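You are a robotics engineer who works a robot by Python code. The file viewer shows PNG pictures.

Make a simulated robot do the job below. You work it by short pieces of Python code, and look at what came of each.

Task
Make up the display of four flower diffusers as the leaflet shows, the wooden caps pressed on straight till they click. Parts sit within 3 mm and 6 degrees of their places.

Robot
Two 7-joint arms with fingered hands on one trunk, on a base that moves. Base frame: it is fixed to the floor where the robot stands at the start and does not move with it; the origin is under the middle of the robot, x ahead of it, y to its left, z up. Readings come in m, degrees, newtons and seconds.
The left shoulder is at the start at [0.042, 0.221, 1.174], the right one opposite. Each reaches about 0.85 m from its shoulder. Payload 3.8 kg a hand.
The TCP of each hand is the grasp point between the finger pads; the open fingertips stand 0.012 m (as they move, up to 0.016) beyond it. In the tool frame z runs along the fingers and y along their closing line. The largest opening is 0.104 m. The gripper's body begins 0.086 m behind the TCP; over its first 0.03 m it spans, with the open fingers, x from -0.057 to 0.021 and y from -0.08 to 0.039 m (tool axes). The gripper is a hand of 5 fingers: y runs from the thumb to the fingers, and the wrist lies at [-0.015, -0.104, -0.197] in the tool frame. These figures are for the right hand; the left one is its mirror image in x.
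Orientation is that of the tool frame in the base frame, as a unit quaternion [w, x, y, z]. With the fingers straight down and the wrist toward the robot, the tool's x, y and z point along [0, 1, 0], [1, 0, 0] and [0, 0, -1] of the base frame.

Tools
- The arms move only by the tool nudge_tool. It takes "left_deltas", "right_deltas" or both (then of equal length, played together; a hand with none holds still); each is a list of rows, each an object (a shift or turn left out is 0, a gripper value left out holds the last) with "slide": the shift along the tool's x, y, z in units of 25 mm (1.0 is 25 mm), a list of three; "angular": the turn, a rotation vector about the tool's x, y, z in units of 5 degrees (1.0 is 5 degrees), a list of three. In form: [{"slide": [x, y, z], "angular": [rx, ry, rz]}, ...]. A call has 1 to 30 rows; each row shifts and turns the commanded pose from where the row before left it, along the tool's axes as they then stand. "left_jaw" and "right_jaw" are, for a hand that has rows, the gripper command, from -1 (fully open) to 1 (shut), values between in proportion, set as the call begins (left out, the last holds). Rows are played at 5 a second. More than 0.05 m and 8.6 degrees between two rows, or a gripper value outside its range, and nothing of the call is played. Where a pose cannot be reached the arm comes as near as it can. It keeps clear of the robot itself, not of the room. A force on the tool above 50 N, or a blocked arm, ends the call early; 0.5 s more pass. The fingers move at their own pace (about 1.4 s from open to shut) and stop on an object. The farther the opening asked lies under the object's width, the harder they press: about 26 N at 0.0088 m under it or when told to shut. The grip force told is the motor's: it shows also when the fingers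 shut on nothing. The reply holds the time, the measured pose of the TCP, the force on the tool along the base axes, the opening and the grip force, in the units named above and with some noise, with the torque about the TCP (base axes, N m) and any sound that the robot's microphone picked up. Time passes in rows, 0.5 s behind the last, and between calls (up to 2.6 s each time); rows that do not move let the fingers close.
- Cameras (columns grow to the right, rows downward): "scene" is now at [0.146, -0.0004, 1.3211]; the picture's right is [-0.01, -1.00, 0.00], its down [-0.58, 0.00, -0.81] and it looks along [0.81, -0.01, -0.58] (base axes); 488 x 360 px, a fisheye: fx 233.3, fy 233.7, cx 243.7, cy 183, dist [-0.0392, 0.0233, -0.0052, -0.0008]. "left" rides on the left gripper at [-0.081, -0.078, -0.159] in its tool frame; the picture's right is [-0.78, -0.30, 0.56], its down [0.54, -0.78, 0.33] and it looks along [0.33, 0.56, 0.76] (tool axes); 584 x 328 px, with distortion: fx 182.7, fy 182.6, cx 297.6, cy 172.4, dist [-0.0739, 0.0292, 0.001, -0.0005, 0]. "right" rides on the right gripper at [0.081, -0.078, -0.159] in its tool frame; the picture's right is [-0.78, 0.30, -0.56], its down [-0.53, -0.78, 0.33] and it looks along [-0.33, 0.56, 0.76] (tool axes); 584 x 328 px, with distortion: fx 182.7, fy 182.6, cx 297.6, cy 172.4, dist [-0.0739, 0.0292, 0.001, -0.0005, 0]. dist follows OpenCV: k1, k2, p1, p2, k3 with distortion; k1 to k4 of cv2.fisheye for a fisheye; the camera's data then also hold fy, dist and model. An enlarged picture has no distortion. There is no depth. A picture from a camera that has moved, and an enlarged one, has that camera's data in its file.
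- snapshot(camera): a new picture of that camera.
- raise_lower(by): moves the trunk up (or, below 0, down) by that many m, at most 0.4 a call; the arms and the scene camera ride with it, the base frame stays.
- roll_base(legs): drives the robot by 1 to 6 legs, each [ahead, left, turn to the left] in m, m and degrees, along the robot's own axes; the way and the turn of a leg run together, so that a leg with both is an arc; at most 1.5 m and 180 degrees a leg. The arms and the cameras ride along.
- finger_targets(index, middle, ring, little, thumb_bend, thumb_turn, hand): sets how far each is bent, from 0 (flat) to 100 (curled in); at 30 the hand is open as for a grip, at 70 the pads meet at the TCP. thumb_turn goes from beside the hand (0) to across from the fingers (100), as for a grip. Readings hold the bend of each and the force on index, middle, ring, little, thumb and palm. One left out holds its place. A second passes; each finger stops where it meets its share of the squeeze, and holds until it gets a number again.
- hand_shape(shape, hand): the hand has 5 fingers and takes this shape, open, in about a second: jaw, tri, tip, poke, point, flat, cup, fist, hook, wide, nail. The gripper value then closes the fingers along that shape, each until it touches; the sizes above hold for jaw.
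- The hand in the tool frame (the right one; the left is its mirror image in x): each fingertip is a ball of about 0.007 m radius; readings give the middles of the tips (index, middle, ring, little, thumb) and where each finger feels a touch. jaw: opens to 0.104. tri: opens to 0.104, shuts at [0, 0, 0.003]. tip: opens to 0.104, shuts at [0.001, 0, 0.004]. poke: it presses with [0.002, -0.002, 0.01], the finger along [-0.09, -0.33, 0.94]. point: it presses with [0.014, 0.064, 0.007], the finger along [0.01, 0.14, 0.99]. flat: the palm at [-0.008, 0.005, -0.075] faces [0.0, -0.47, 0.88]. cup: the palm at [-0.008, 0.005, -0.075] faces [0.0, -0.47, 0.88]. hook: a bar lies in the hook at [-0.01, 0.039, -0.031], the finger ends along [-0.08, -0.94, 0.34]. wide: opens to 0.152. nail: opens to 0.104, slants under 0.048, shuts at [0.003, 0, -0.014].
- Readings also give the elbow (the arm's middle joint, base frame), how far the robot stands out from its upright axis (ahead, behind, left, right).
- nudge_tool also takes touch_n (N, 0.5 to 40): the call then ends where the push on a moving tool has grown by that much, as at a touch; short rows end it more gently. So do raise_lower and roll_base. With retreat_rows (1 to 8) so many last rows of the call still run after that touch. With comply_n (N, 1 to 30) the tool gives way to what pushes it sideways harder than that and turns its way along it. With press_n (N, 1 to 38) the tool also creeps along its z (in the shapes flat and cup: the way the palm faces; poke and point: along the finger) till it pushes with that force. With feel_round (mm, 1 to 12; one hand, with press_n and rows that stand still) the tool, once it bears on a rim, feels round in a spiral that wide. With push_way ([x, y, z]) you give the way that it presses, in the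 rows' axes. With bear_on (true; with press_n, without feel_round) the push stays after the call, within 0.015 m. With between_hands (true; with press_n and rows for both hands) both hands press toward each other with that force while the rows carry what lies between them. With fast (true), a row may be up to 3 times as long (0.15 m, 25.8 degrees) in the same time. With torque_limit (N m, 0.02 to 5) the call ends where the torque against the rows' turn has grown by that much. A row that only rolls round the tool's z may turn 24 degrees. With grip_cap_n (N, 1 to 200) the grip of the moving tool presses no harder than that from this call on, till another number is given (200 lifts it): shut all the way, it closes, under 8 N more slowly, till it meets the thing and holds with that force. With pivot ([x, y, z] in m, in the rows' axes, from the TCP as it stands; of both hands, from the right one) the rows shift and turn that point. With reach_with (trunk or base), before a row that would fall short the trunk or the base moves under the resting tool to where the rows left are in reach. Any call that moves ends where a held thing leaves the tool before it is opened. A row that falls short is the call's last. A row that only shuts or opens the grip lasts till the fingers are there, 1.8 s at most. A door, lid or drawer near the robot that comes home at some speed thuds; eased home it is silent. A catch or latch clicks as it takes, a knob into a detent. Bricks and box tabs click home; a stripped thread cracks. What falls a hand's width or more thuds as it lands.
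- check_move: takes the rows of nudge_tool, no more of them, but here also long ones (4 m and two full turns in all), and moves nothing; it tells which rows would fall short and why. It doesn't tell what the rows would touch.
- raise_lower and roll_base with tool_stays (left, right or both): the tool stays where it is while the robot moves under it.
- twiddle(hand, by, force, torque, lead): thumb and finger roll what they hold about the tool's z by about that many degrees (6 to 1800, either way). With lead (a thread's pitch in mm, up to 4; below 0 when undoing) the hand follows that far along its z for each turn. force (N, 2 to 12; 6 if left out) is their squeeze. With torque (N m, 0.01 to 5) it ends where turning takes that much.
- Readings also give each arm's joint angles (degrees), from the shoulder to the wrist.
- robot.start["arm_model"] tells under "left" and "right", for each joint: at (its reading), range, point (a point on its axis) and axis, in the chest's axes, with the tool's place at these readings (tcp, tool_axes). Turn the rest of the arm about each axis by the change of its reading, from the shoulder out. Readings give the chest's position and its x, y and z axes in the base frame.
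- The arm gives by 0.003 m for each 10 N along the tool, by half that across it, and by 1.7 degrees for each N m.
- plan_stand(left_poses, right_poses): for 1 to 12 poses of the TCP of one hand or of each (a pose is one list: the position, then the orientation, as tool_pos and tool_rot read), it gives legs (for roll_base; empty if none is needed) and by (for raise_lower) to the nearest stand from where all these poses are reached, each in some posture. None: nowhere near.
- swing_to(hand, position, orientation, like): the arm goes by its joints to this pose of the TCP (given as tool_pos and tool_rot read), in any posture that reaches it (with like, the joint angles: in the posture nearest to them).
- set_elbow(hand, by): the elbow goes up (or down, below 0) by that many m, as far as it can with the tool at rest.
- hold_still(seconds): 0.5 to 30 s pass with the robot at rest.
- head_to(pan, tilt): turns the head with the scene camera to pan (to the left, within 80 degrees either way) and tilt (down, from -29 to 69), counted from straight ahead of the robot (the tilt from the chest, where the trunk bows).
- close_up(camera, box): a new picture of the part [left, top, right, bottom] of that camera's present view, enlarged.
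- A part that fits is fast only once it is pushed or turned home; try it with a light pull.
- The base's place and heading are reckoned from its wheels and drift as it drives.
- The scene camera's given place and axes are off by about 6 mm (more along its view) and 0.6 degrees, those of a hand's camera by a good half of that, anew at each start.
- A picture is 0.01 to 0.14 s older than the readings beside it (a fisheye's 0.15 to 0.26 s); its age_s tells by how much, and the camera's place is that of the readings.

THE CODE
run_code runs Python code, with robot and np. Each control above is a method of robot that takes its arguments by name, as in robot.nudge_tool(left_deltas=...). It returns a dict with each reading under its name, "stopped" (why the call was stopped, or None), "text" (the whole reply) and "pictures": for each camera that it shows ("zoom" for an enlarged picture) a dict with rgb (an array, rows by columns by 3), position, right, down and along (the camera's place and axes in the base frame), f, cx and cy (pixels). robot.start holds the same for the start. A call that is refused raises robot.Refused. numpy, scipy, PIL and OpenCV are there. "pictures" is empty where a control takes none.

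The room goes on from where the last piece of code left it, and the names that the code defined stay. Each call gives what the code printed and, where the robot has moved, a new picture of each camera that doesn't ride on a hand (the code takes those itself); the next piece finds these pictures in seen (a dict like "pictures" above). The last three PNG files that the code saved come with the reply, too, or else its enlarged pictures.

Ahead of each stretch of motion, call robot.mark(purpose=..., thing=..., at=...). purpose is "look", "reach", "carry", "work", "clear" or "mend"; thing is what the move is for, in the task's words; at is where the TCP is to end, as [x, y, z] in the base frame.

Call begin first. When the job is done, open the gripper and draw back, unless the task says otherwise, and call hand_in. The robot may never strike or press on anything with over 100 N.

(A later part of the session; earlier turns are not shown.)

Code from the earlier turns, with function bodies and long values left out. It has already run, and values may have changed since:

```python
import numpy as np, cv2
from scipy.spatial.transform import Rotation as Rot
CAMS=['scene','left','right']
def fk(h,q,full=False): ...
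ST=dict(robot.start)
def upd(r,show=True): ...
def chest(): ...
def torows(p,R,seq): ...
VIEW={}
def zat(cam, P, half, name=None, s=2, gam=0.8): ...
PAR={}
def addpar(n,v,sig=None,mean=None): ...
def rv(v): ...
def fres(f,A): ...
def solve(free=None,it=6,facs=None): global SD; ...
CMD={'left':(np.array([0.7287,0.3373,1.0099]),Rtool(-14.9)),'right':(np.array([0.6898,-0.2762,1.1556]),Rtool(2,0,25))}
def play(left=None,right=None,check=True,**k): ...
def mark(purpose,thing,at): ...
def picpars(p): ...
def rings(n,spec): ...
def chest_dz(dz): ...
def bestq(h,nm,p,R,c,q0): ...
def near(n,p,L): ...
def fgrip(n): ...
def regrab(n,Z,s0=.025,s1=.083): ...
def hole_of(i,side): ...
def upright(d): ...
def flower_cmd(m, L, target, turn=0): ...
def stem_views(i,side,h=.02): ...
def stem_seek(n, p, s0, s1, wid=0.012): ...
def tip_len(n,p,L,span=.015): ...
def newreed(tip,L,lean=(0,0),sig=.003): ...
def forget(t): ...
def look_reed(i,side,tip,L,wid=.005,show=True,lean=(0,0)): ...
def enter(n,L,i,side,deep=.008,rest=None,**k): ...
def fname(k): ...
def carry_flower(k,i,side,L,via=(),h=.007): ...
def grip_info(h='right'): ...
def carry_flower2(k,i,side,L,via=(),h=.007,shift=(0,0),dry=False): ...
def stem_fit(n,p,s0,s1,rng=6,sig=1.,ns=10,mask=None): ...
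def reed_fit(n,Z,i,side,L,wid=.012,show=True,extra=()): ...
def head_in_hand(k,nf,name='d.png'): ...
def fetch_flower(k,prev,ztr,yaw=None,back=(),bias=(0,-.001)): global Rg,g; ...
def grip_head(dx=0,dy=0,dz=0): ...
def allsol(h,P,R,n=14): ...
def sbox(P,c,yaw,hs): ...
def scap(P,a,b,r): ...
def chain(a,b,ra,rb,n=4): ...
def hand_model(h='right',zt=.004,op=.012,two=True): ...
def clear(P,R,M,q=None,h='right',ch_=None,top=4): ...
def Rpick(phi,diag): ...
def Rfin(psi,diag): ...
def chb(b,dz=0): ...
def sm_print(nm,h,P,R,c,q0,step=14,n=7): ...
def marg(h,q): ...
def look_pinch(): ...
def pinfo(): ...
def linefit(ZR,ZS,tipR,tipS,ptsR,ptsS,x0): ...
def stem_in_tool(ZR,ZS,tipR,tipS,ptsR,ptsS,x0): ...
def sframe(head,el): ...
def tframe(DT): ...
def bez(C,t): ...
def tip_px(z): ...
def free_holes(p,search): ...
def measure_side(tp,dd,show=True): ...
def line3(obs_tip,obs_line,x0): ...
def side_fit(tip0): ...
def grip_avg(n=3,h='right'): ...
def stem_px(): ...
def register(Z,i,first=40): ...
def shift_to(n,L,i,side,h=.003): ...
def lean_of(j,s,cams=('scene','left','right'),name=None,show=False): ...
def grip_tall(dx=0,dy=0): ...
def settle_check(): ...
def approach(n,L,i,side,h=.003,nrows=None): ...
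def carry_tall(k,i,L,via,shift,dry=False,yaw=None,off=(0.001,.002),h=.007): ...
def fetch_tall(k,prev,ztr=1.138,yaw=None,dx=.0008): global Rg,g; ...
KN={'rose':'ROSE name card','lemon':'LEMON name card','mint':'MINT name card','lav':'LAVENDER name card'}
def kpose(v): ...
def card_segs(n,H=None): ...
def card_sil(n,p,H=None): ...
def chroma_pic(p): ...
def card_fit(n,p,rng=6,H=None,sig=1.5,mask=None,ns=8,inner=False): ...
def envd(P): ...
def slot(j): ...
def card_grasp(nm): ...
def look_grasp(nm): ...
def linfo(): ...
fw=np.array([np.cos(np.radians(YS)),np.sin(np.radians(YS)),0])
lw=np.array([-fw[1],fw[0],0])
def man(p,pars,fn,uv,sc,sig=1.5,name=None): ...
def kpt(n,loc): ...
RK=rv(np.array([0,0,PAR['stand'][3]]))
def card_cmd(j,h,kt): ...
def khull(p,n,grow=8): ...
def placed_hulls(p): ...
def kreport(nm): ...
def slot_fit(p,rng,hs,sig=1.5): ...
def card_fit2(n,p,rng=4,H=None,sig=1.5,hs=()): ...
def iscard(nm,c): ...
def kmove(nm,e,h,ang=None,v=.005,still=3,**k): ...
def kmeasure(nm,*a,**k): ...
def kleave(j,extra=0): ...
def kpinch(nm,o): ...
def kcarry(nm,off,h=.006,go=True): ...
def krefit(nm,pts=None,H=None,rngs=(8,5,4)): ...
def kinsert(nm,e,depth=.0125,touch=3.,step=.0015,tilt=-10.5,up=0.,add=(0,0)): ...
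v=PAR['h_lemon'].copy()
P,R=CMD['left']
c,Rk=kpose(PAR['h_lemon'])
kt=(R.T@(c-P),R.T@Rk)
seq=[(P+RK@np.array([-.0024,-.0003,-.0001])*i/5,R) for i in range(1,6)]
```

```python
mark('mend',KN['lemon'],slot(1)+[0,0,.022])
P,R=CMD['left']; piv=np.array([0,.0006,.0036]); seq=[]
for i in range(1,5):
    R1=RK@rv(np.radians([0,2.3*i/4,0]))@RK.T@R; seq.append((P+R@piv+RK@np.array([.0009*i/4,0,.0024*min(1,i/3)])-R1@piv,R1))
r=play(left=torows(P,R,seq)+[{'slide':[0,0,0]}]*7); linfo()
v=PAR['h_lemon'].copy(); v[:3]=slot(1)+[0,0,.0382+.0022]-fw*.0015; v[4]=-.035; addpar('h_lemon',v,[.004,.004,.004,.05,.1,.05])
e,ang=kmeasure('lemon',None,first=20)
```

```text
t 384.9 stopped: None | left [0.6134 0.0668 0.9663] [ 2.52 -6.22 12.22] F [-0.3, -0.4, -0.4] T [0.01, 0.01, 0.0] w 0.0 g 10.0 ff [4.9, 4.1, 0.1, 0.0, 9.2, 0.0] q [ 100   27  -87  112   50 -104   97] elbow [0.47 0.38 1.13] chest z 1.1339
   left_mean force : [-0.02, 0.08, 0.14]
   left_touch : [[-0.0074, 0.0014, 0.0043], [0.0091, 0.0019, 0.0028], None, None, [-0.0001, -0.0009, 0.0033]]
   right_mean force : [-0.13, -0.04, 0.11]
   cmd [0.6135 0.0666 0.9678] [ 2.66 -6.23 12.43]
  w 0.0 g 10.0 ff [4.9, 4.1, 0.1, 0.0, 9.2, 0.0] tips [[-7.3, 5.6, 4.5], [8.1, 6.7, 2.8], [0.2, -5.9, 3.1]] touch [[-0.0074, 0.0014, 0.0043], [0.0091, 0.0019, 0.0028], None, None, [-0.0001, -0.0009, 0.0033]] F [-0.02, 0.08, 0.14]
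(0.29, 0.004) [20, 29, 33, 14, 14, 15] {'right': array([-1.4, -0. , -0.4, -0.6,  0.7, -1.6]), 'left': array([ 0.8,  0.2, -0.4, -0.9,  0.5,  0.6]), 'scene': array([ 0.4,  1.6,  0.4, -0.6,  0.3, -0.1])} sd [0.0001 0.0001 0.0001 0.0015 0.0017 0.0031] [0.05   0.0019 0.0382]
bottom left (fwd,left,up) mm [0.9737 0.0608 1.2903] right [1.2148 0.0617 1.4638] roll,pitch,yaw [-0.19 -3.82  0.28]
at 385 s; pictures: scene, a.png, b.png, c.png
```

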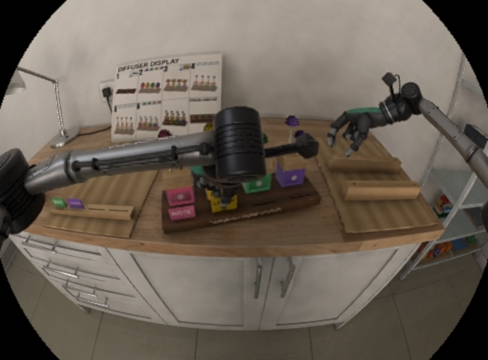

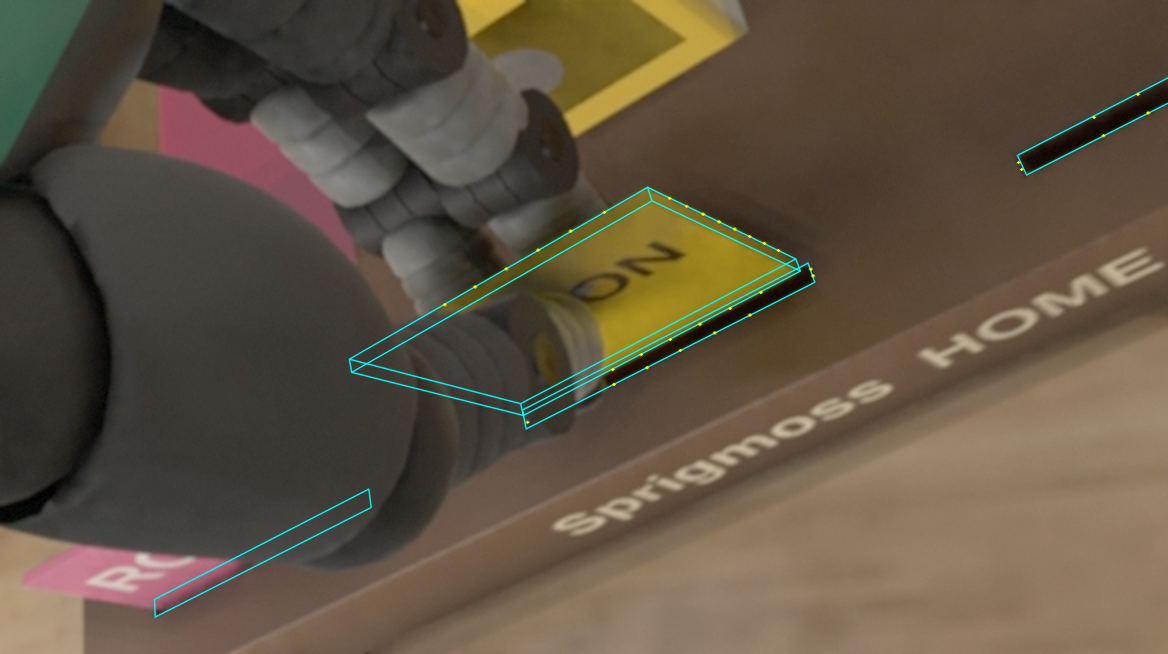

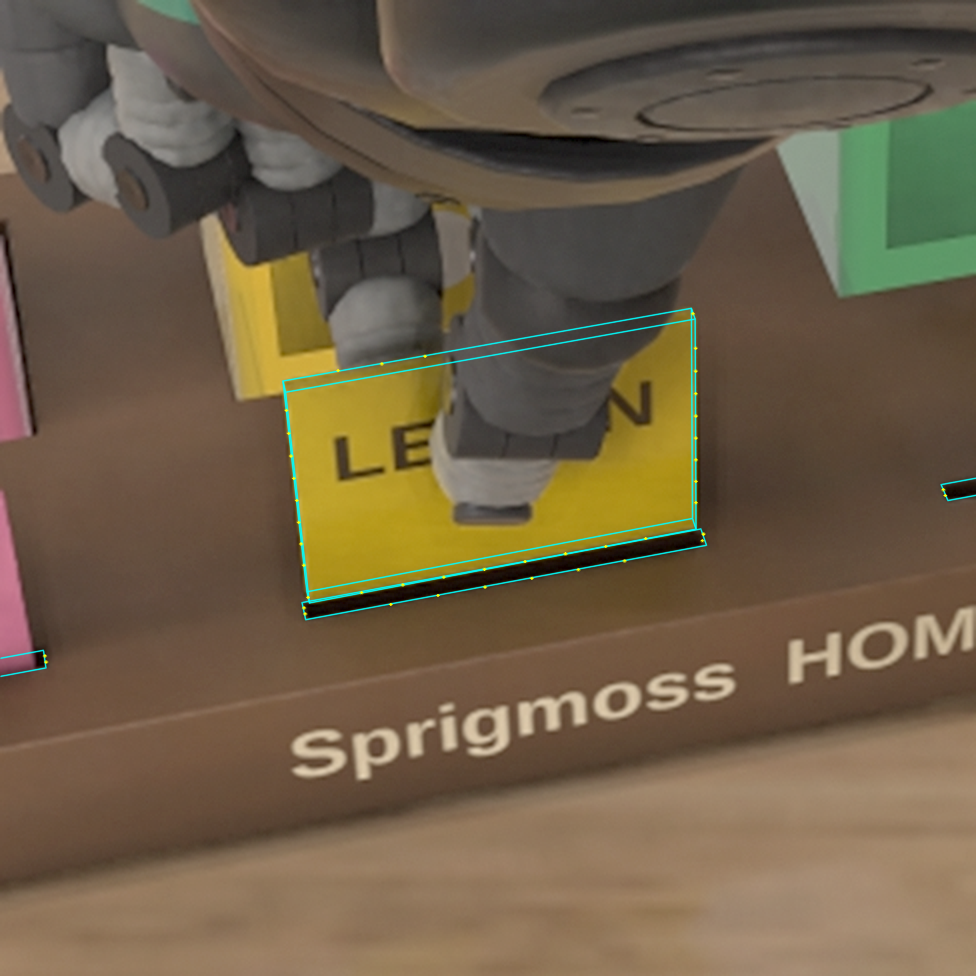

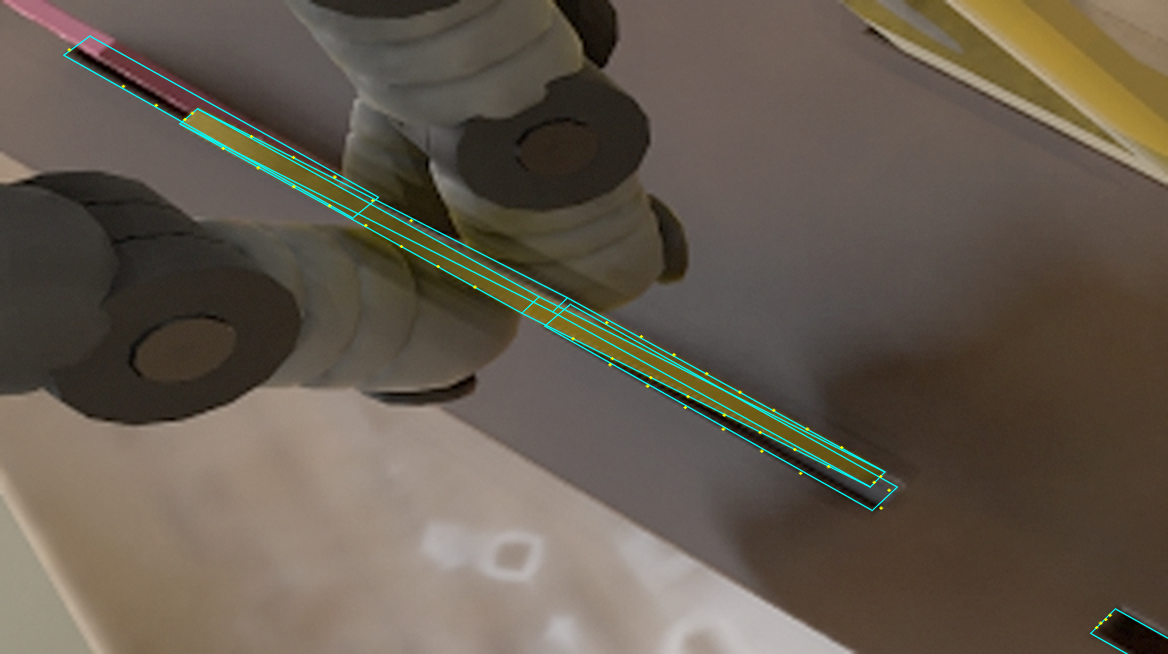

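```python
for k in range(2):
    r=upd(robot.hold_still(seconds=.5)); addpar('h_lemon',PAR['h_lemon'].copy(),[.004,.004,.004,.05,.1,.05])
    e,ang=kmeasure('lemon',None,first=12); print(ST['time'])
import os
for f in('a.png','b.png'): os.remove(f)
```

```text
(0.29, 0.0) [20, 29, 33, 14, 14, 15] {'scene': array([ 0. ,  1.5,  1. , -0.7,  0.3, -0.1]), 'right': array([-1.4, -0. , -1.1, -0.7,  0.8, -1.6]), 'left': array([ 0.8,  0.3, -0.4, -0.9,  0.5,  0.6])} sd [0.0001 0.0001 0.0001 0.0015 0.0017 0.0031] [0.05   0.0019 0.0382]
bottom left (fwd,left,up) mm [1.0113 0.1047 1.2486] right [1.2858 0.1058 1.4128] roll,pitch,yaw [-0.18 -3.82  0.32]
385.4
(0.26, 0.0) [20, 29, 33, 14, 14, 14] {'left': array([ 0.8,  0.3, -0.4, -0.8,  0.6,  0.5]), 'scene': array([-0. ,  1.5,  1. , -0.7,  0.3, -0.1]), 'right': array([-1.4,  0.1, -1.1, -0.7,  0.8, -1.7])} sd [0.0001 0.0001 0.0001 0.0015 0.0017 0.0031] [0.05   0.0019 0.0382]
bottom left (fwd,left,up) mm [1.1086 0.1104 1.2045] right [1.3298 0.1112 1.3799] roll,pitch,yaw [-0.19 -3.89  0.26]
385.9
at 386 s; pictures: scene, c.png
```

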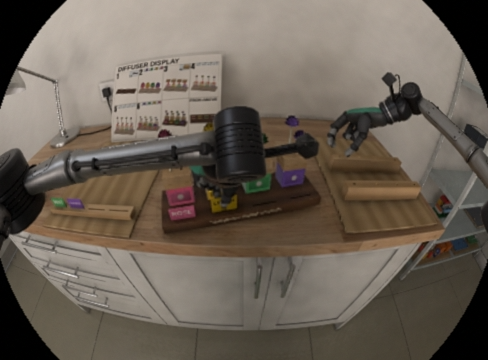

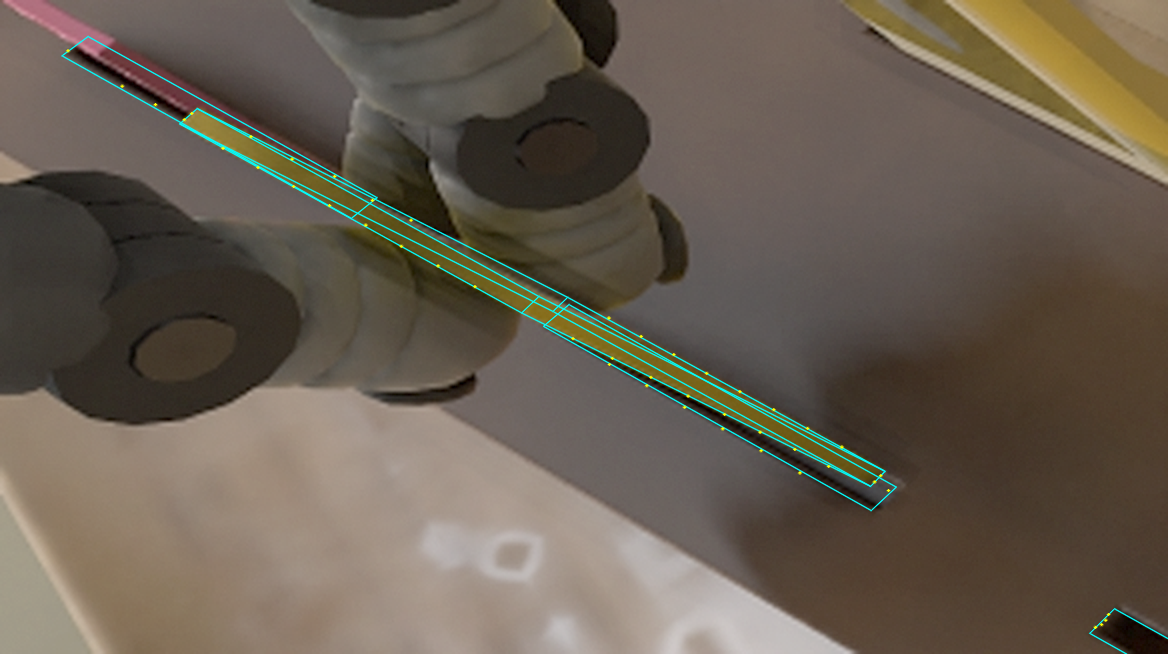

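```python
mark('carry',KN['lemon'],slot(1)+[0,0,.022])
def kstep(nm,d,n=3,still=4,first=12):
    P,R=CMD['left']; d=RK@np.array(d)/1000
    r=play(left=torows(P,R,[(P+d*i/n,R) for i in range(1,n+1)])+[{'slide':[0,0,0]}]*still)
    v=PAR['h_'+nm].copy(); v[:3]+=d; addpar('h_'+nm,v,[.004,.004,.004,.05,.1,.05]); return kmeasure(nm,None,first=first)
e,ang=kstep('lemon',[-.7,0,-.7]); os.remove('a.png')
```

```text
t 387.4 stopped: None | left [0.6136 0.0653 0.966 ] [ 2.52 -6.22 12.22] F [0.4, -0.1, -0.5] T [0.04, -0.01, 0.02] w 0.0 g 10.1 ff [4.9, 4.1, 0.0, 0.0, 9.0, 0.0] q [ 100   27  -87  112   50 -104   97] elbow [0.47 0.37 1.13] chest z 1.1339
   left_mean force : [0.23, 0.18, -0.4]
   left_touch : [[-0.0081, 0.0015, 0.0039], [0.0092, 0.0024, 0.0035], None, None, [-0.0002, -0.0012, 0.0026]]
   right_mean force : [-0.02, 0.23, 0.19]
   cmd [0.6128 0.0665 0.9671] [ 2.66 -6.23 12.43]
(0.27, 0.0) [20, 29, 33, 12, 13, 16] {'right': array([-1.2,  0.2,  0.3, -0.4,  0.3, -1.3]), 'left': array([ 0.1,  0.1, -0. , -1.2,  0.1, -0.8]), 'scene': array([ 0.6,  1.6,  0.2, -0.6,  0.3, -0. ])} sd [0.0001 0.0001 0.0001 0.0015 0.0016 0.0032] [0.05   0.0019 0.0382]
bottom left (fwd,left,up) mm [-0.1558 -0.7579  1.0737] right [ 0.1684 -0.7563  1.3099] roll,pitch,yaw [-0.26 -3.8   0.38]
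at 387 s; pictures: scene, b.png, c.png
```

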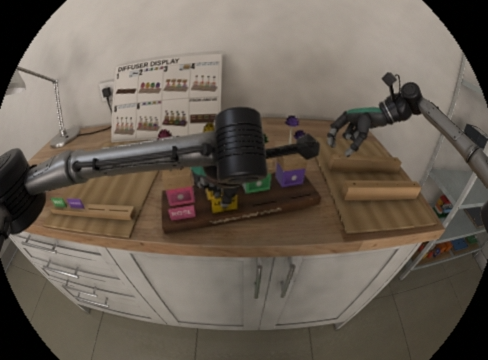

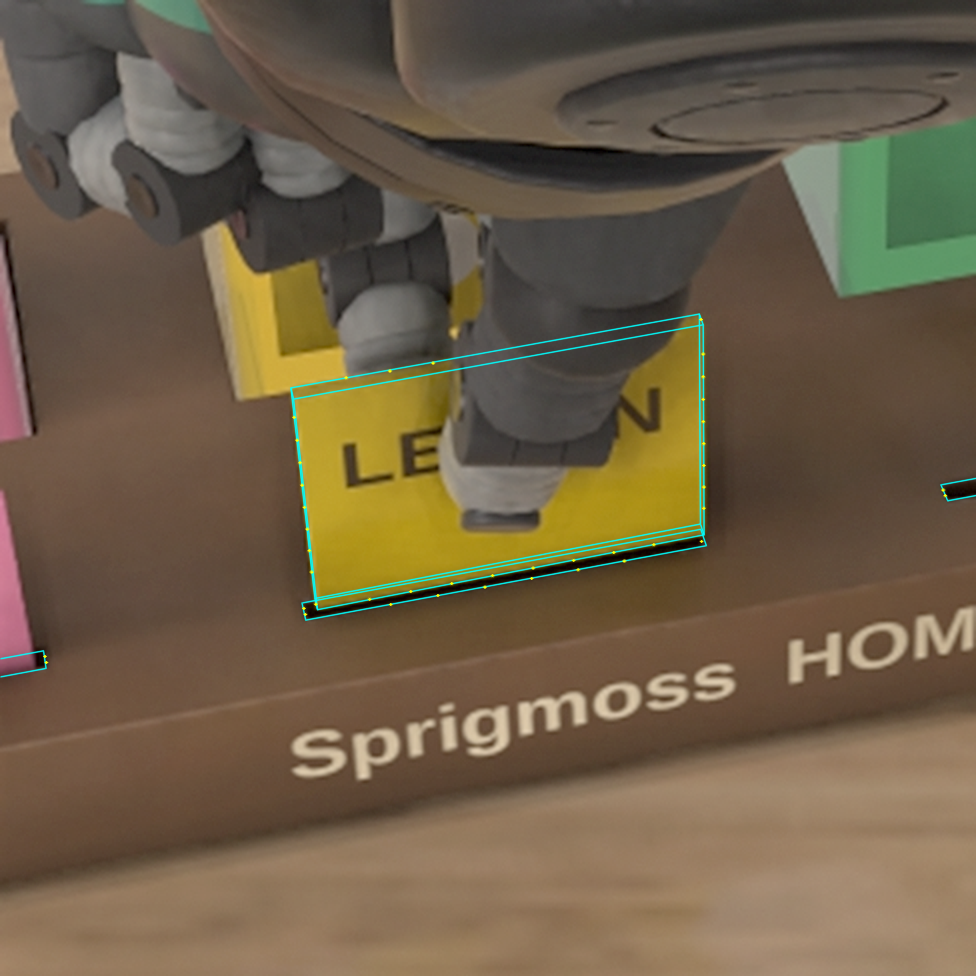

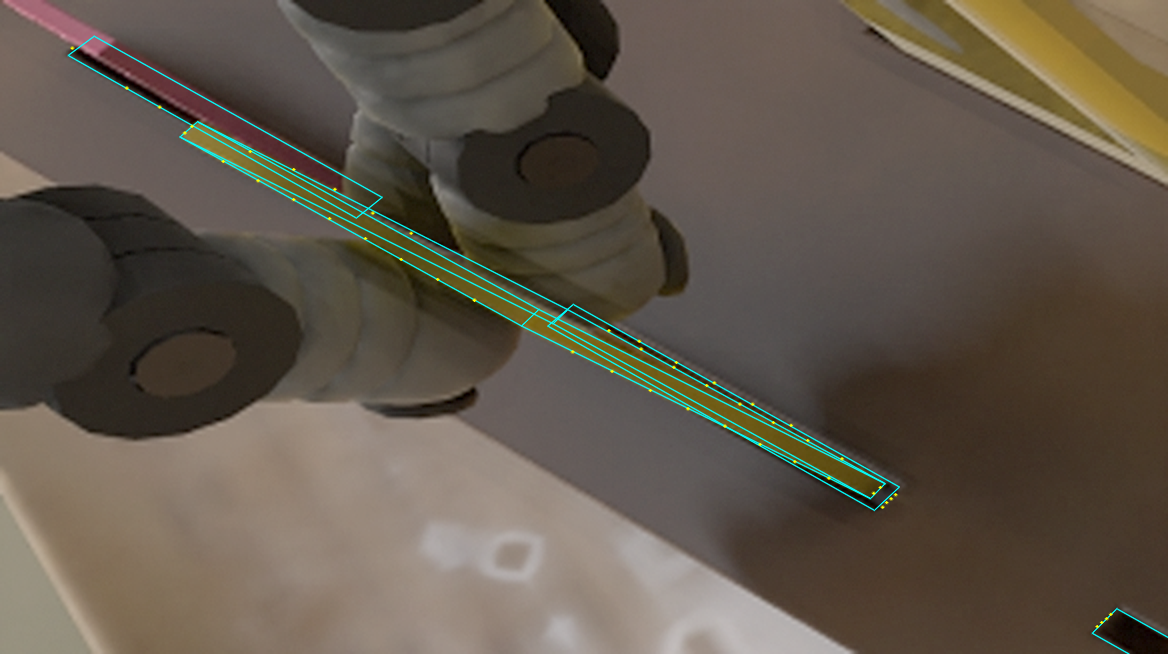

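```python
q=np.array(ST['left_joint angles']); cp,cR=chest(); p,R,ax,pp=fk('left',q,True); b=cR.T@(slot(1)-cp)
J=np.r_[(RK.T@cR@np.cross(ax,b-pp).T),(RK.T@cR@ax.T)]
print(q); print('mm per 0.1 deg (fwd,left,up)'); print((J[:3].T*np.radians(.1)*1000).round(2))
Ji=np.linalg.pinv(np.r_[J[:3],J[3:]])
for nm_,d in(('fwd',[1,0,0]),('left',[0,1,0]),('down',[0,0,-1])): print(nm_,np.degrees(Ji@np.r_[np.array(d)/1000,0,0,0]).round(3))
from scipy.linalg import null_space; print(null_space(J).T.round(2))
```

```text
[ 100.4   26.6  -86.8  112.2   49.7 -103.8   96.8]
mm per 0.1 deg (fwd,left,up)
[[ 0.33 -0.09  0.79]
 [ 0.51  0.67  0.01]
 [ 0.06 -0.34  0.64]
 [-0.55 -0.16 -0.01]
 [-0.37  0.06 -0.22]
 [-0.04 -0.43 -0.02]
 [ 0.03 -0.1   0.02]]
fwd [ 0.006  0.019 -0.011 -0.158 -0.029  0.122 -0.132]
left [-0.004  0.198  0.007  0.179  0.005  0.01  -0.016]
down [-0.082  0.007 -0.088  0.015 -0.1    0.065  0.062]
[[ 0.56  0.03 -0.54 -0.    0.43  0.35  0.3 ]]
at 387 s; pictures: none, as the robot has not moved
```

```python
e,ang=kstep('lemon',[0,.5,-.5]); os.remove('a.png'); print(ST['left_joint angles'])
```

```text
t 388.9 stopped: None | left [0.6124 0.0662 0.9668] [ 2.52 -6.22 12.22] F [0.4, 0.4, 0.5] T [0.0, -0.02, 0.02] w 0.0 g 10.0 ff [4.7, 4.4, 0.0, 0.0, 9.2, 0.1] q [ 100   27  -87  112   50 -104   97] elbow [0.47 0.37 1.14] chest z 1.1339
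   left_mean force : [-0.01, -0.22, -0.11]
   left_touch : [[-0.0094, 0.0019, 0.0025], [0.0091, 0.0014, 0.0021], None, None, [0.0002, -0.0009, 0.0037]]
   right_mean force : [0.12, 0.15, -0.14]
   cmd [0.6128 0.067  0.9666] [ 2.66 -6.23 12.43]
(0.29, 0.0) [22, 29, 34, 8, 12, 17] {'left': array([ 0.1,  0.3, -0. , -1.5, -0.1, -0.1]), 'scene': array([ 0.6,  1.4,  0.4, -0.6,  0.3, -0. ]), 'right': array([-1.1,  0.1, -0.3, -0.5,  0.4, -1.2])} sd [0.0001 0.0001 0.0001 0.0014 0.0016 0.0031] [0.05   0.0019 0.0382]
bottom left (fwd,left,up) mm [ 0.1295 -0.2735  0.5119] right [-0.9099 -0.2568  1.279 ] roll,pitch,yaw [-0.92 -3.97 -1.16]
[100.3, 26.8, -86.8, 112.5, 49.7, -103.8, 96.9]
at 389 s; pictures: scene, b.png, c.png
```

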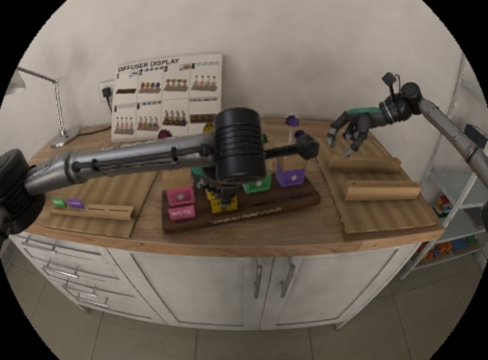

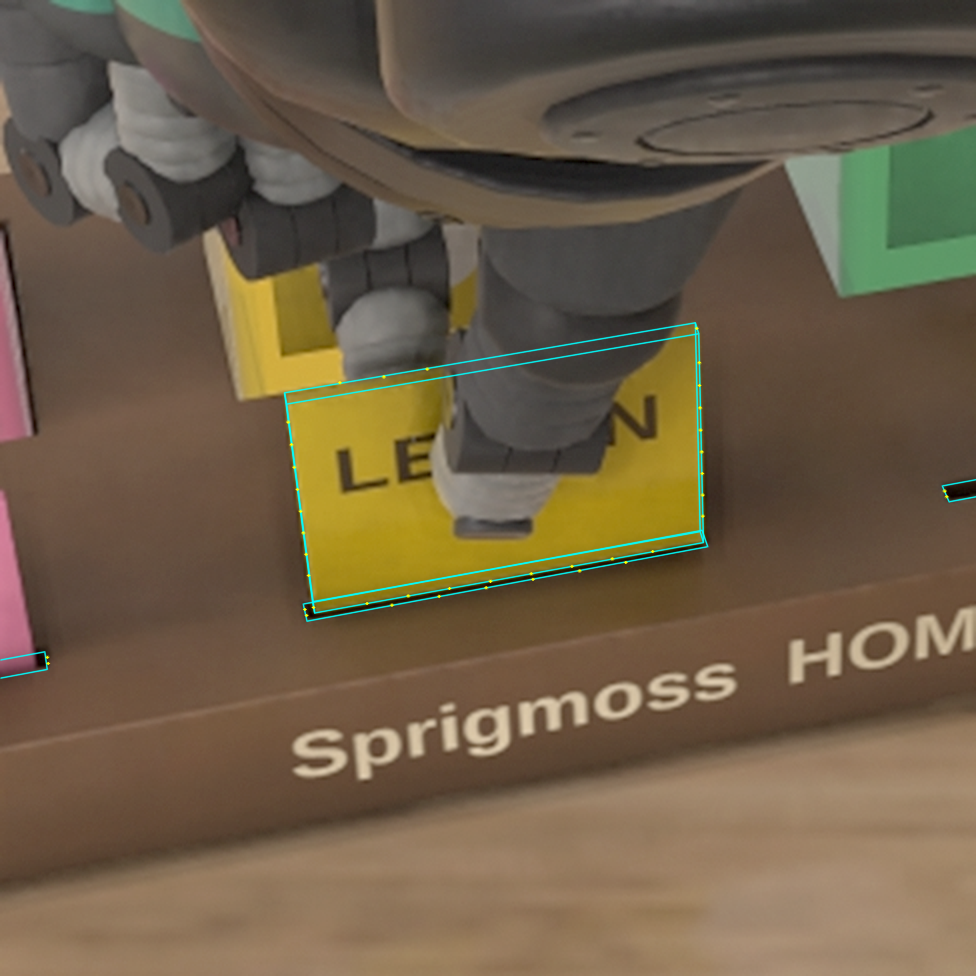

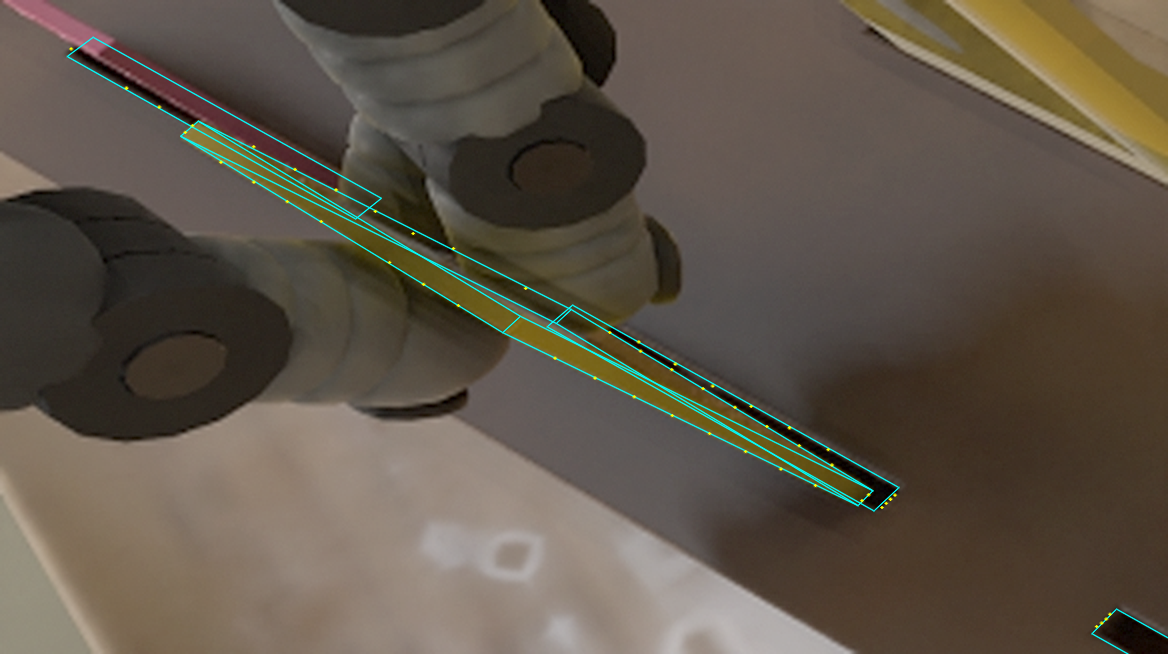

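```python
def kcorner(nm,side): c,Rk=kpose(PAR['h_'+nm]); return c+Rk@[0,side*PAR['kdim'][1-1]/2,-PAR['kdim'][2]]
def kpredict(nm,P0,R0):
    P,R=CMD['left']; c,Rk=kpose(PAR['h_'+nm]); D=R@R0.T; addpar('h_'+nm,np.r_[P+D@(c-P0),Rot.from_matrix(D@Rk).as_euler('ZYX')],[.004,.004,.004,.05,.1,.05])
P,R=CMD['left']; br=kcorner('lemon',-1); seq=[(P+[0,0,-.0003*i],R) for i in(1,2,3)]
for i in range(1,6):
    D=RK@rv(np.radians([-.6*i,0,0]))@RK.T; seq.append((br+[0,0,-.0009]+D@(P-br),D@R))
print((br+[0,0,-.0009]+D@(kcorner('lemon',1)-br)-slot(1))@RK*1000)
r=play(left=torows(P,R,seq)+[{'slide':[0,0,0]}]*2,touch_n=2.5); linfo()
kpredict('lemon',P,R); e,ang=kmeasure('lemon',None,first=16,H=.033)
```

```text
[ 0.1295 24.6178 -3.003 ]
t 391.4 stopped: stopped in row 10 (left hand): the force on the tool changed by as much as was asked; the commanded pose now lies on the row's line, as far along as the tool got | left [0.6134 0.0682 0.9646] [-0.21 -6.34 12.62] F [-0.1, -0.4, 0.9] T [0.04, 0.01, 0.0] w 0.0 g 9.7 ff [4.3, 4.9, 0.0, 0.0, 9.3, 0.0] q [ 100   29  -86  114   49 -102   98] elbow [0.47 0.38 1.13] chest z 1.1339
   left_mean force : [0.26, -0.91, 1.94]
   left_touch : [[-0.0083, 0.0003, 0.0037], [0.0091, 0.0023, 0.0028], None, None, [0.0001, -0.0011, 0.0029]]
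   right_mean force : [0.34, -0.54, -0.22]
   stopped in row 10 (left hand) : the force on the tool changed by as much as was asked; the commanded pose now lies on the row's line, as far along as the tool got
   cmd [0.6133 0.0686 0.9659] [-0.16 -6.33 12.61]
  w 0.0 g 9.7 ff [4.3, 4.9, 0.0, 0.0, 9.3, 0.0] tips [[-8.9, 5.6, 3.7], [8.7, 7.1, 3.6], [0.4, -6.4, 3.0]] touch [[-0.0083, 0.0003, 0.0037], [0.0091, 0.0023, 0.0028], None, None, [0.0001, -0.0011, 0.0029]] F [0.26, -0.91, 1.94]
(0.44, 0.0) [13, 20, 25, 14, 13, 17] {'right': array([-1.1,  0.6, -0.5, -0.4,  0.1, -1.1]), 'left': array([-0.4, -0.3,  0.4, -1. , -0.5, -0.1]), 'scene': array([ 0.8,  1.5,  0.1, -0.6,  0.2,  0. ])} sd [0.0001 0.0001 0.0001 0.0014 0.0032 0.0052] [0.05   0.0019 0.0382]
bottom left (fwd,left,up) mm [1.2883 1.0678 0.3491] right [2.2268 1.0817 1.062 ] roll,pitch,yaw [-0.76 -5.57  1.11]
at 391 s; pictures: scene, a.png, b.png, c.png
```

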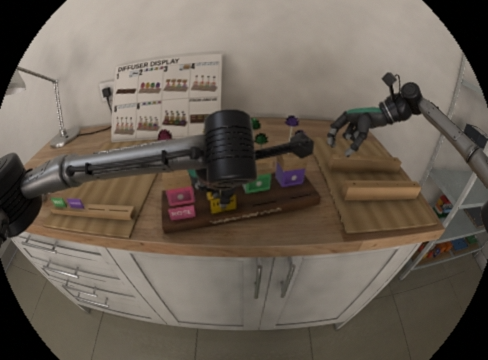

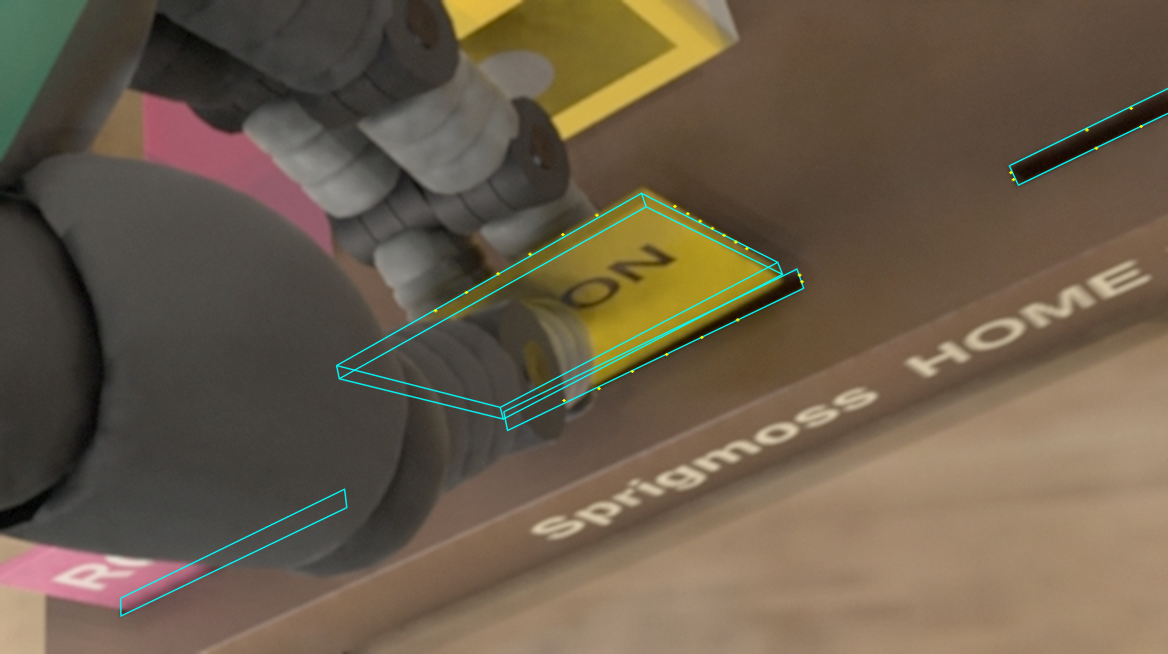

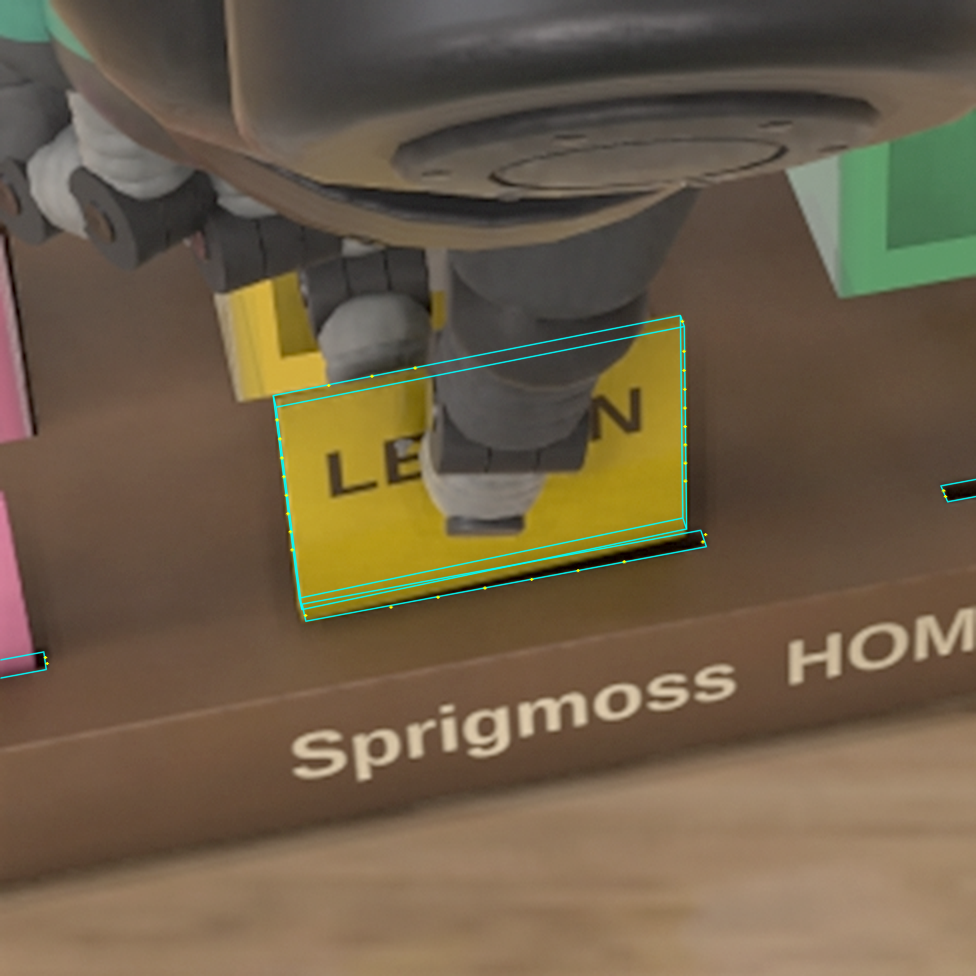

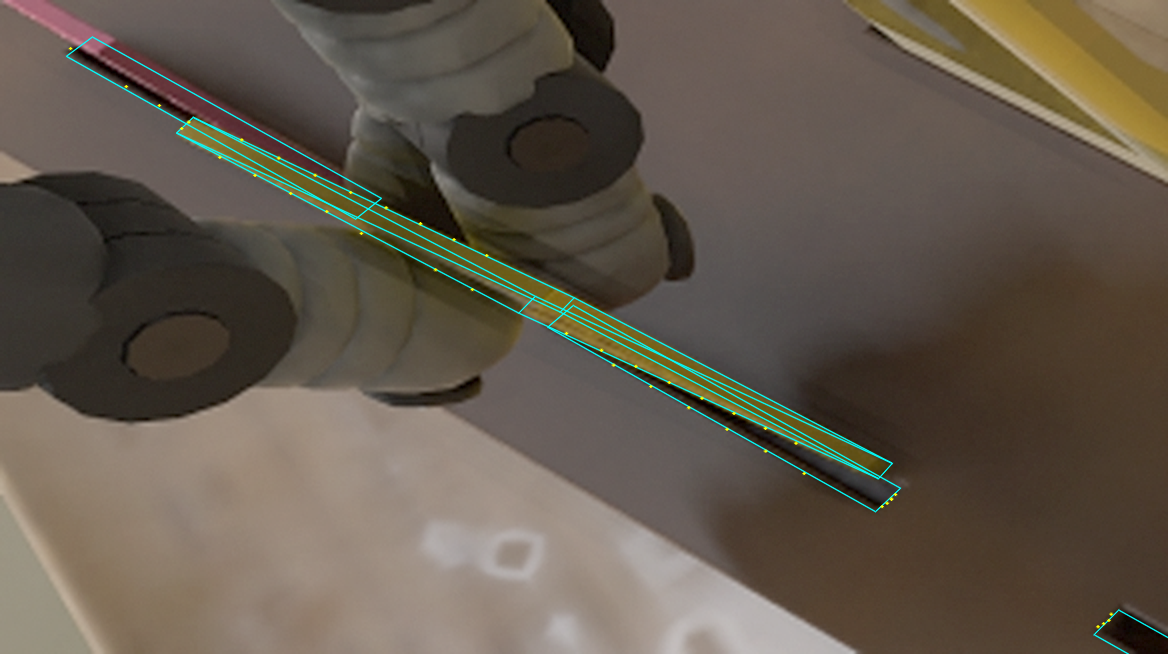

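```python
e,ang=krefit('lemon',[[([1,-1,0],[642,187]),([-1,-1,-1],[782,274])],[([-1,1,-1],[306,619]),([-1,-1,-1],[686,528])],[([1,1,0],[193,118]),([-1,1,0],[177,132]),([-1,-1,-1],[878,477]),([1,-1,-1],[892,463])]],rngs=(6,4,4))
z=zat('scene',slot(1)+lw*.022,.012,'a.png')
```

```text
(0.23, 0.0)
bottom left (fwd,left,up) mm [0.1638 1.0078 0.0887] right [2.2188 1.0593 1.0505] roll,pitch,yaw [-1.02 -3.96  2.39]
(0.32, 0.0) [20, 29, 36, 13, 11, 17] {'right': array([-1.2,  0.1,  0.2, -0.5,  0.5, -1.4]), 'left': array([ 0.2,  0.3, -0.5, -0.8, -0.5,  0. ]), 'scene': array([ 0.7,  1.5,  0.3, -0.5,  0.3, -0.2])}
bottom left (fwd,left,up) mm [-0.6627  1.3947  0.1108] right [1.9217 1.4615 0.1612] roll,pitch,yaw [ 0.02 -3.    2.96]
at 391 s; pictures: b.png, c.png, a.png
```

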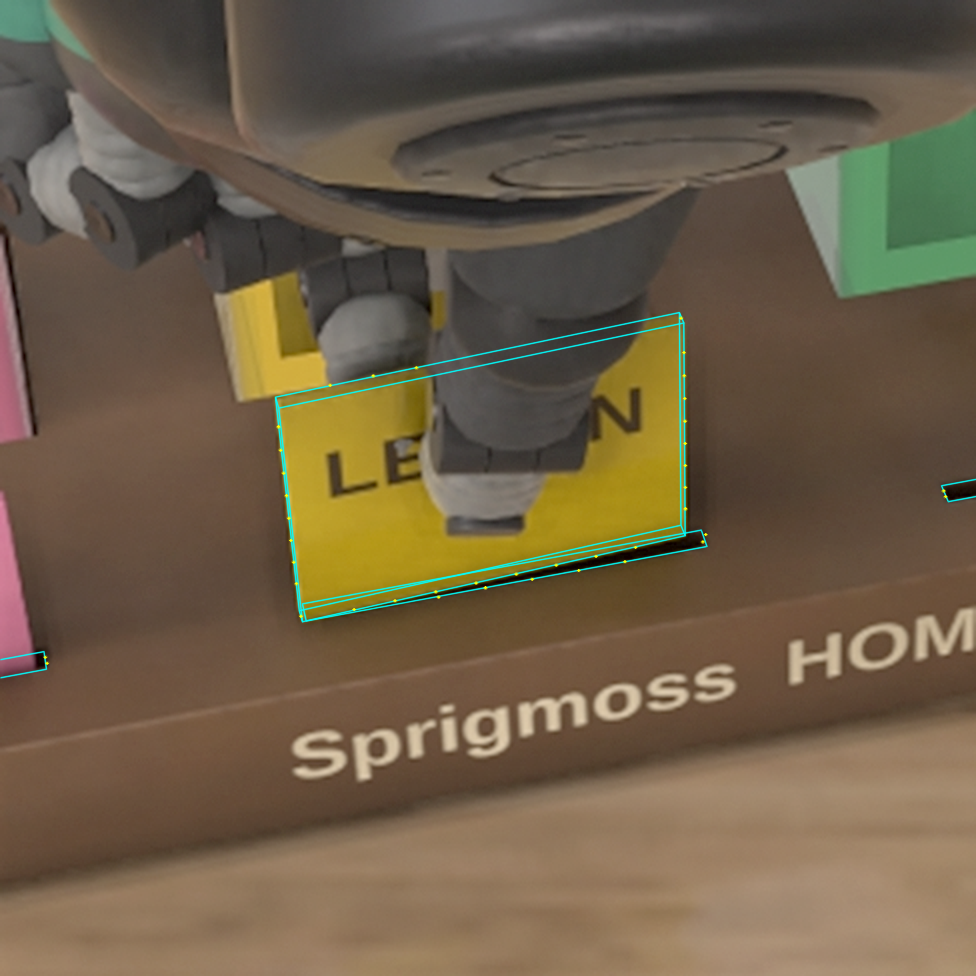

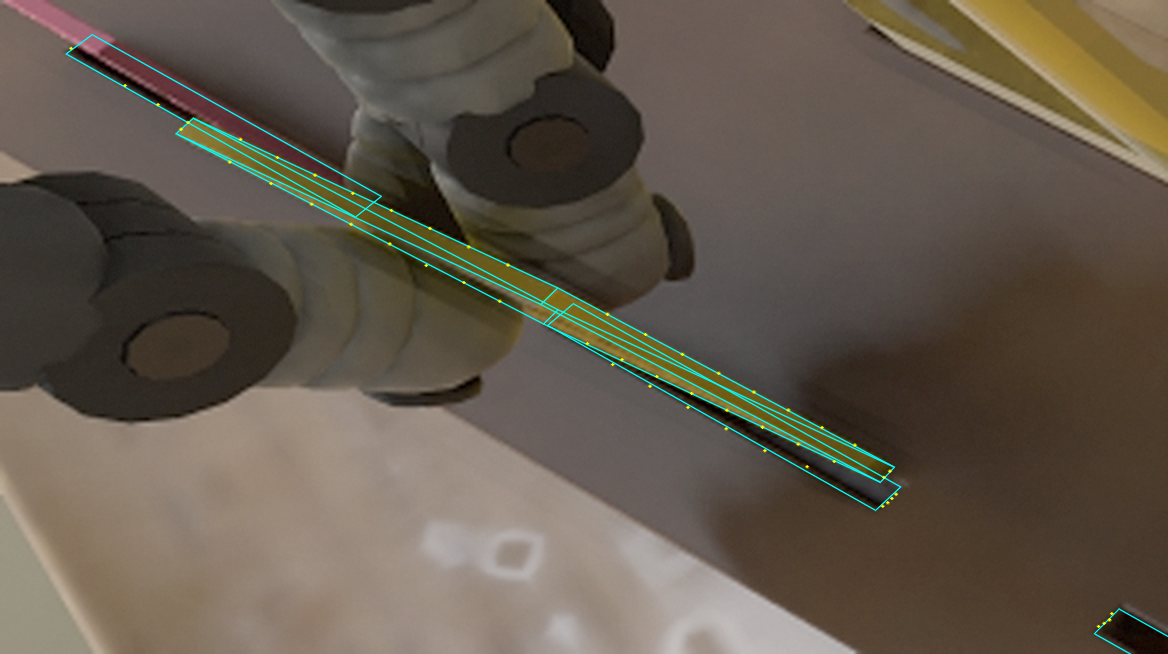

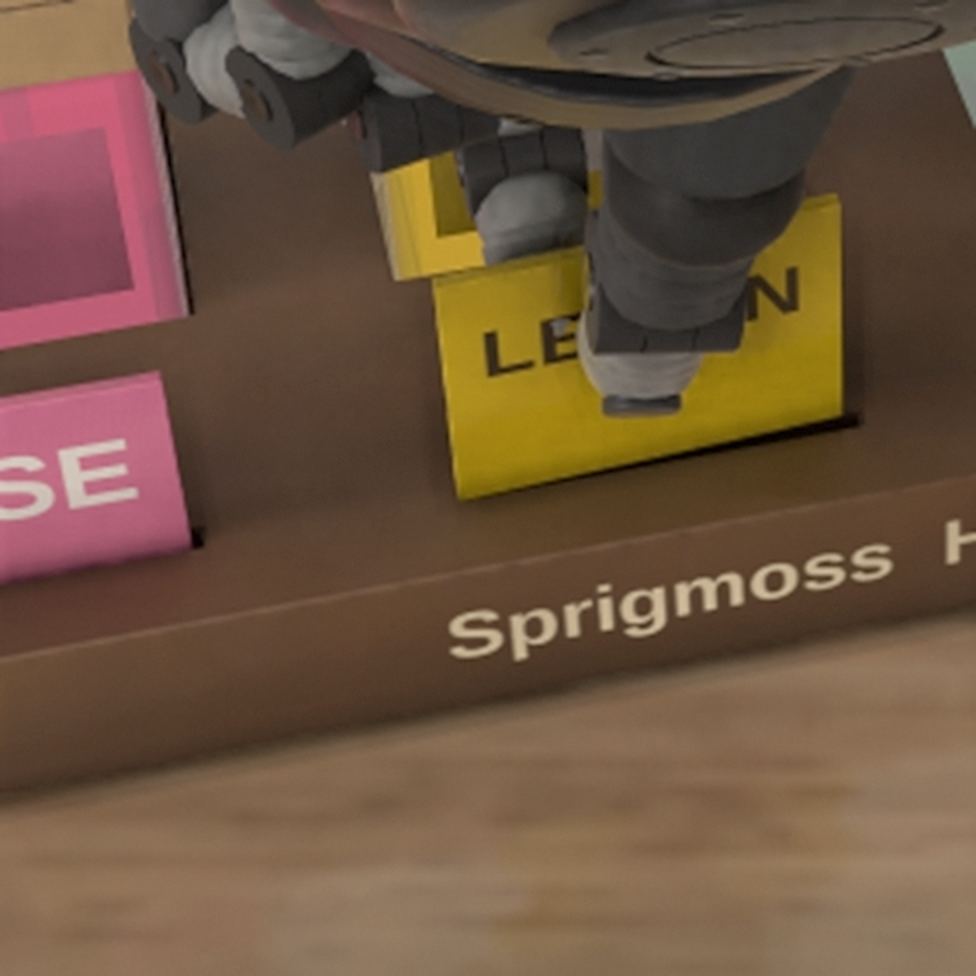

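```python
def kmulti(nm,H=None,show=True,dy=(-3,0,3),dp=(-3,0,3),dr=(0,)):
    n='h_'+nm; Z=KZ; shots=list({picpars(p)[1] for p in Z}); v0=PAR[n].copy(); c0,R0=kpose(v0); pin=c0+R0@[0,0,-.012]; best=None
    S0={s:PAR[s].copy() for s in shots}
    for a in dy:
      for b in dp:
       for c in dr:
        v=v0.copy(); v[3:]+=np.radians([a,b,c]); v[:3]=pin+kpose(v)[1]@[0,0,.012]; addpar(n,v,[.005,.005,.005,.1,.1,.1])
        for s in shots: PAR[s]=S0[s].copy()
        for rng in(14,8): F=[card_fit(n,z,rng,H=H) for z in Z]; solve(free=[n],it=3)
        for rng in(6,4): F=[card_fit2(n,z,rng,H=H,hs=placed_hulls(z) if z['cam']=='left' else ()) for z in Z]; solve(free=[n],it=3)
        sc=sum(np.exp(-fres(f,PAR)**2/2).sum() for f in F if f is not None)
        if best is None or sc>best[0]: best=(sc,PAR[n].copy())
    PAR[n]=best[1]; print('score',round(best[0],1)); return krefit(nm,None,H=H,rngs=(5,4))
mark('mend',KN['lemon'],slot(1)+[0,0,.022])
P,R=CMD['left']; bl=kcorner('lemon',1); seq=[(P+[0,0,.0016],R)]
for i in range(1,5):
    D=RK@rv(np.radians([-4.3*i/4,0,-1.*i/4]))@RK.T; seq.append((bl+RK@np.array([.0004*i/4,-.0045*i/4,.0016+.0022*min(1,i/2)])+D@(P-bl),D@R))
r=play(left=torows(P,R,seq)+[{'slide':[0,0,0]}]*5); linfo()
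kpredict('lemon',P,R); PAR['h_lemon'][5]-=.025; PAR['h_lemon'][3]-=.02; e,ang=kmeasure('lemon',None,first=20); e,ang=kmulti('lemon')
```

```text
t 393.4 stopped: None | left [0.613  0.0674 0.9712] [-4.62 -5.96 11.95] F [-0.1, -0.1, -0.1] T [0.0, 0.03, -0.01] w 0.0 g 9.9 ff [4.4, 4.5, 0.0, 0.0, 8.9, 0.0] q [ 98  32 -84 117  48 -99  99] elbow [0.46 0.4  1.13] chest z 1.1339
   left_mean force : [-0.22, -0.03, -0.06]
   left_touch : [[-0.008, 0.0006, 0.0043], [0.0089, 0.0018, 0.0032], None, None, [0.0, -0.0006, 0.0031]]
   right_mean force : [-0.05, -0.04, -0.05]
   cmd [0.6136 0.0665 0.9714] [-4.47 -6.06 12.08]
  w 0.0 g 9.9 ff [4.4, 4.5, 0.0, 0.0, 8.9, 0.0] tips [[-8.9, 5.6, 3.7], [8.7, 7.1, 3.6], [0.4, -6.4, 3.0]] touch [[-0.008, 0.0006, 0.0043], [0.0089, 0.0018, 0.0032], None, None, [0.0, -0.0006, 0.0031]] F [-0.22, -0.03, -0.06]
(0.34, 0.0) [21, 30, 32, 17, 19, 16] {'right': array([-0.3, -0.1, -0.9, -0.6, -0.3, -0.9]), 'left': array([ 0. ,  0.8, -0. , -1.2,  0.1, -0.6]), 'scene': array([ 0.1,  1.5,  0.8, -0.6,  0.3, -0.1])} sd [0.0001 0.0001 0.0001 0.0014 0.0016 0.0032] [0.05   0.0019 0.0382]
bottom left (fwd,left,up) mm [-0.1317 -3.5591  2.591 ] right [ 1.1648 -3.2178  8.2773] roll,pitch,yaw [-6.49 -3.08  1.66]
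score 73.5
(0.34, 0.0) [21, 30, 32, 17, 19, 16] {'right': array([-0.3, -0.1, -0.9, -0.6, -0.3, -0.9]), 'left': array([ 0. ,  0.8, -0. , -1.1,  0.1, -0.6]), 'scene': array([ 0.1,  1.5,  0.8, -0.6,  0.3, -0.1])}
bottom left (fwd,left,up) mm [-0.1329 -3.5607  2.5831] right [ 1.1737 -3.2186  8.2738] roll,pitch,yaw [-6.49 -3.08  1.68]
at 393 s; pictures: scene, a.png, b.png, c.png
```

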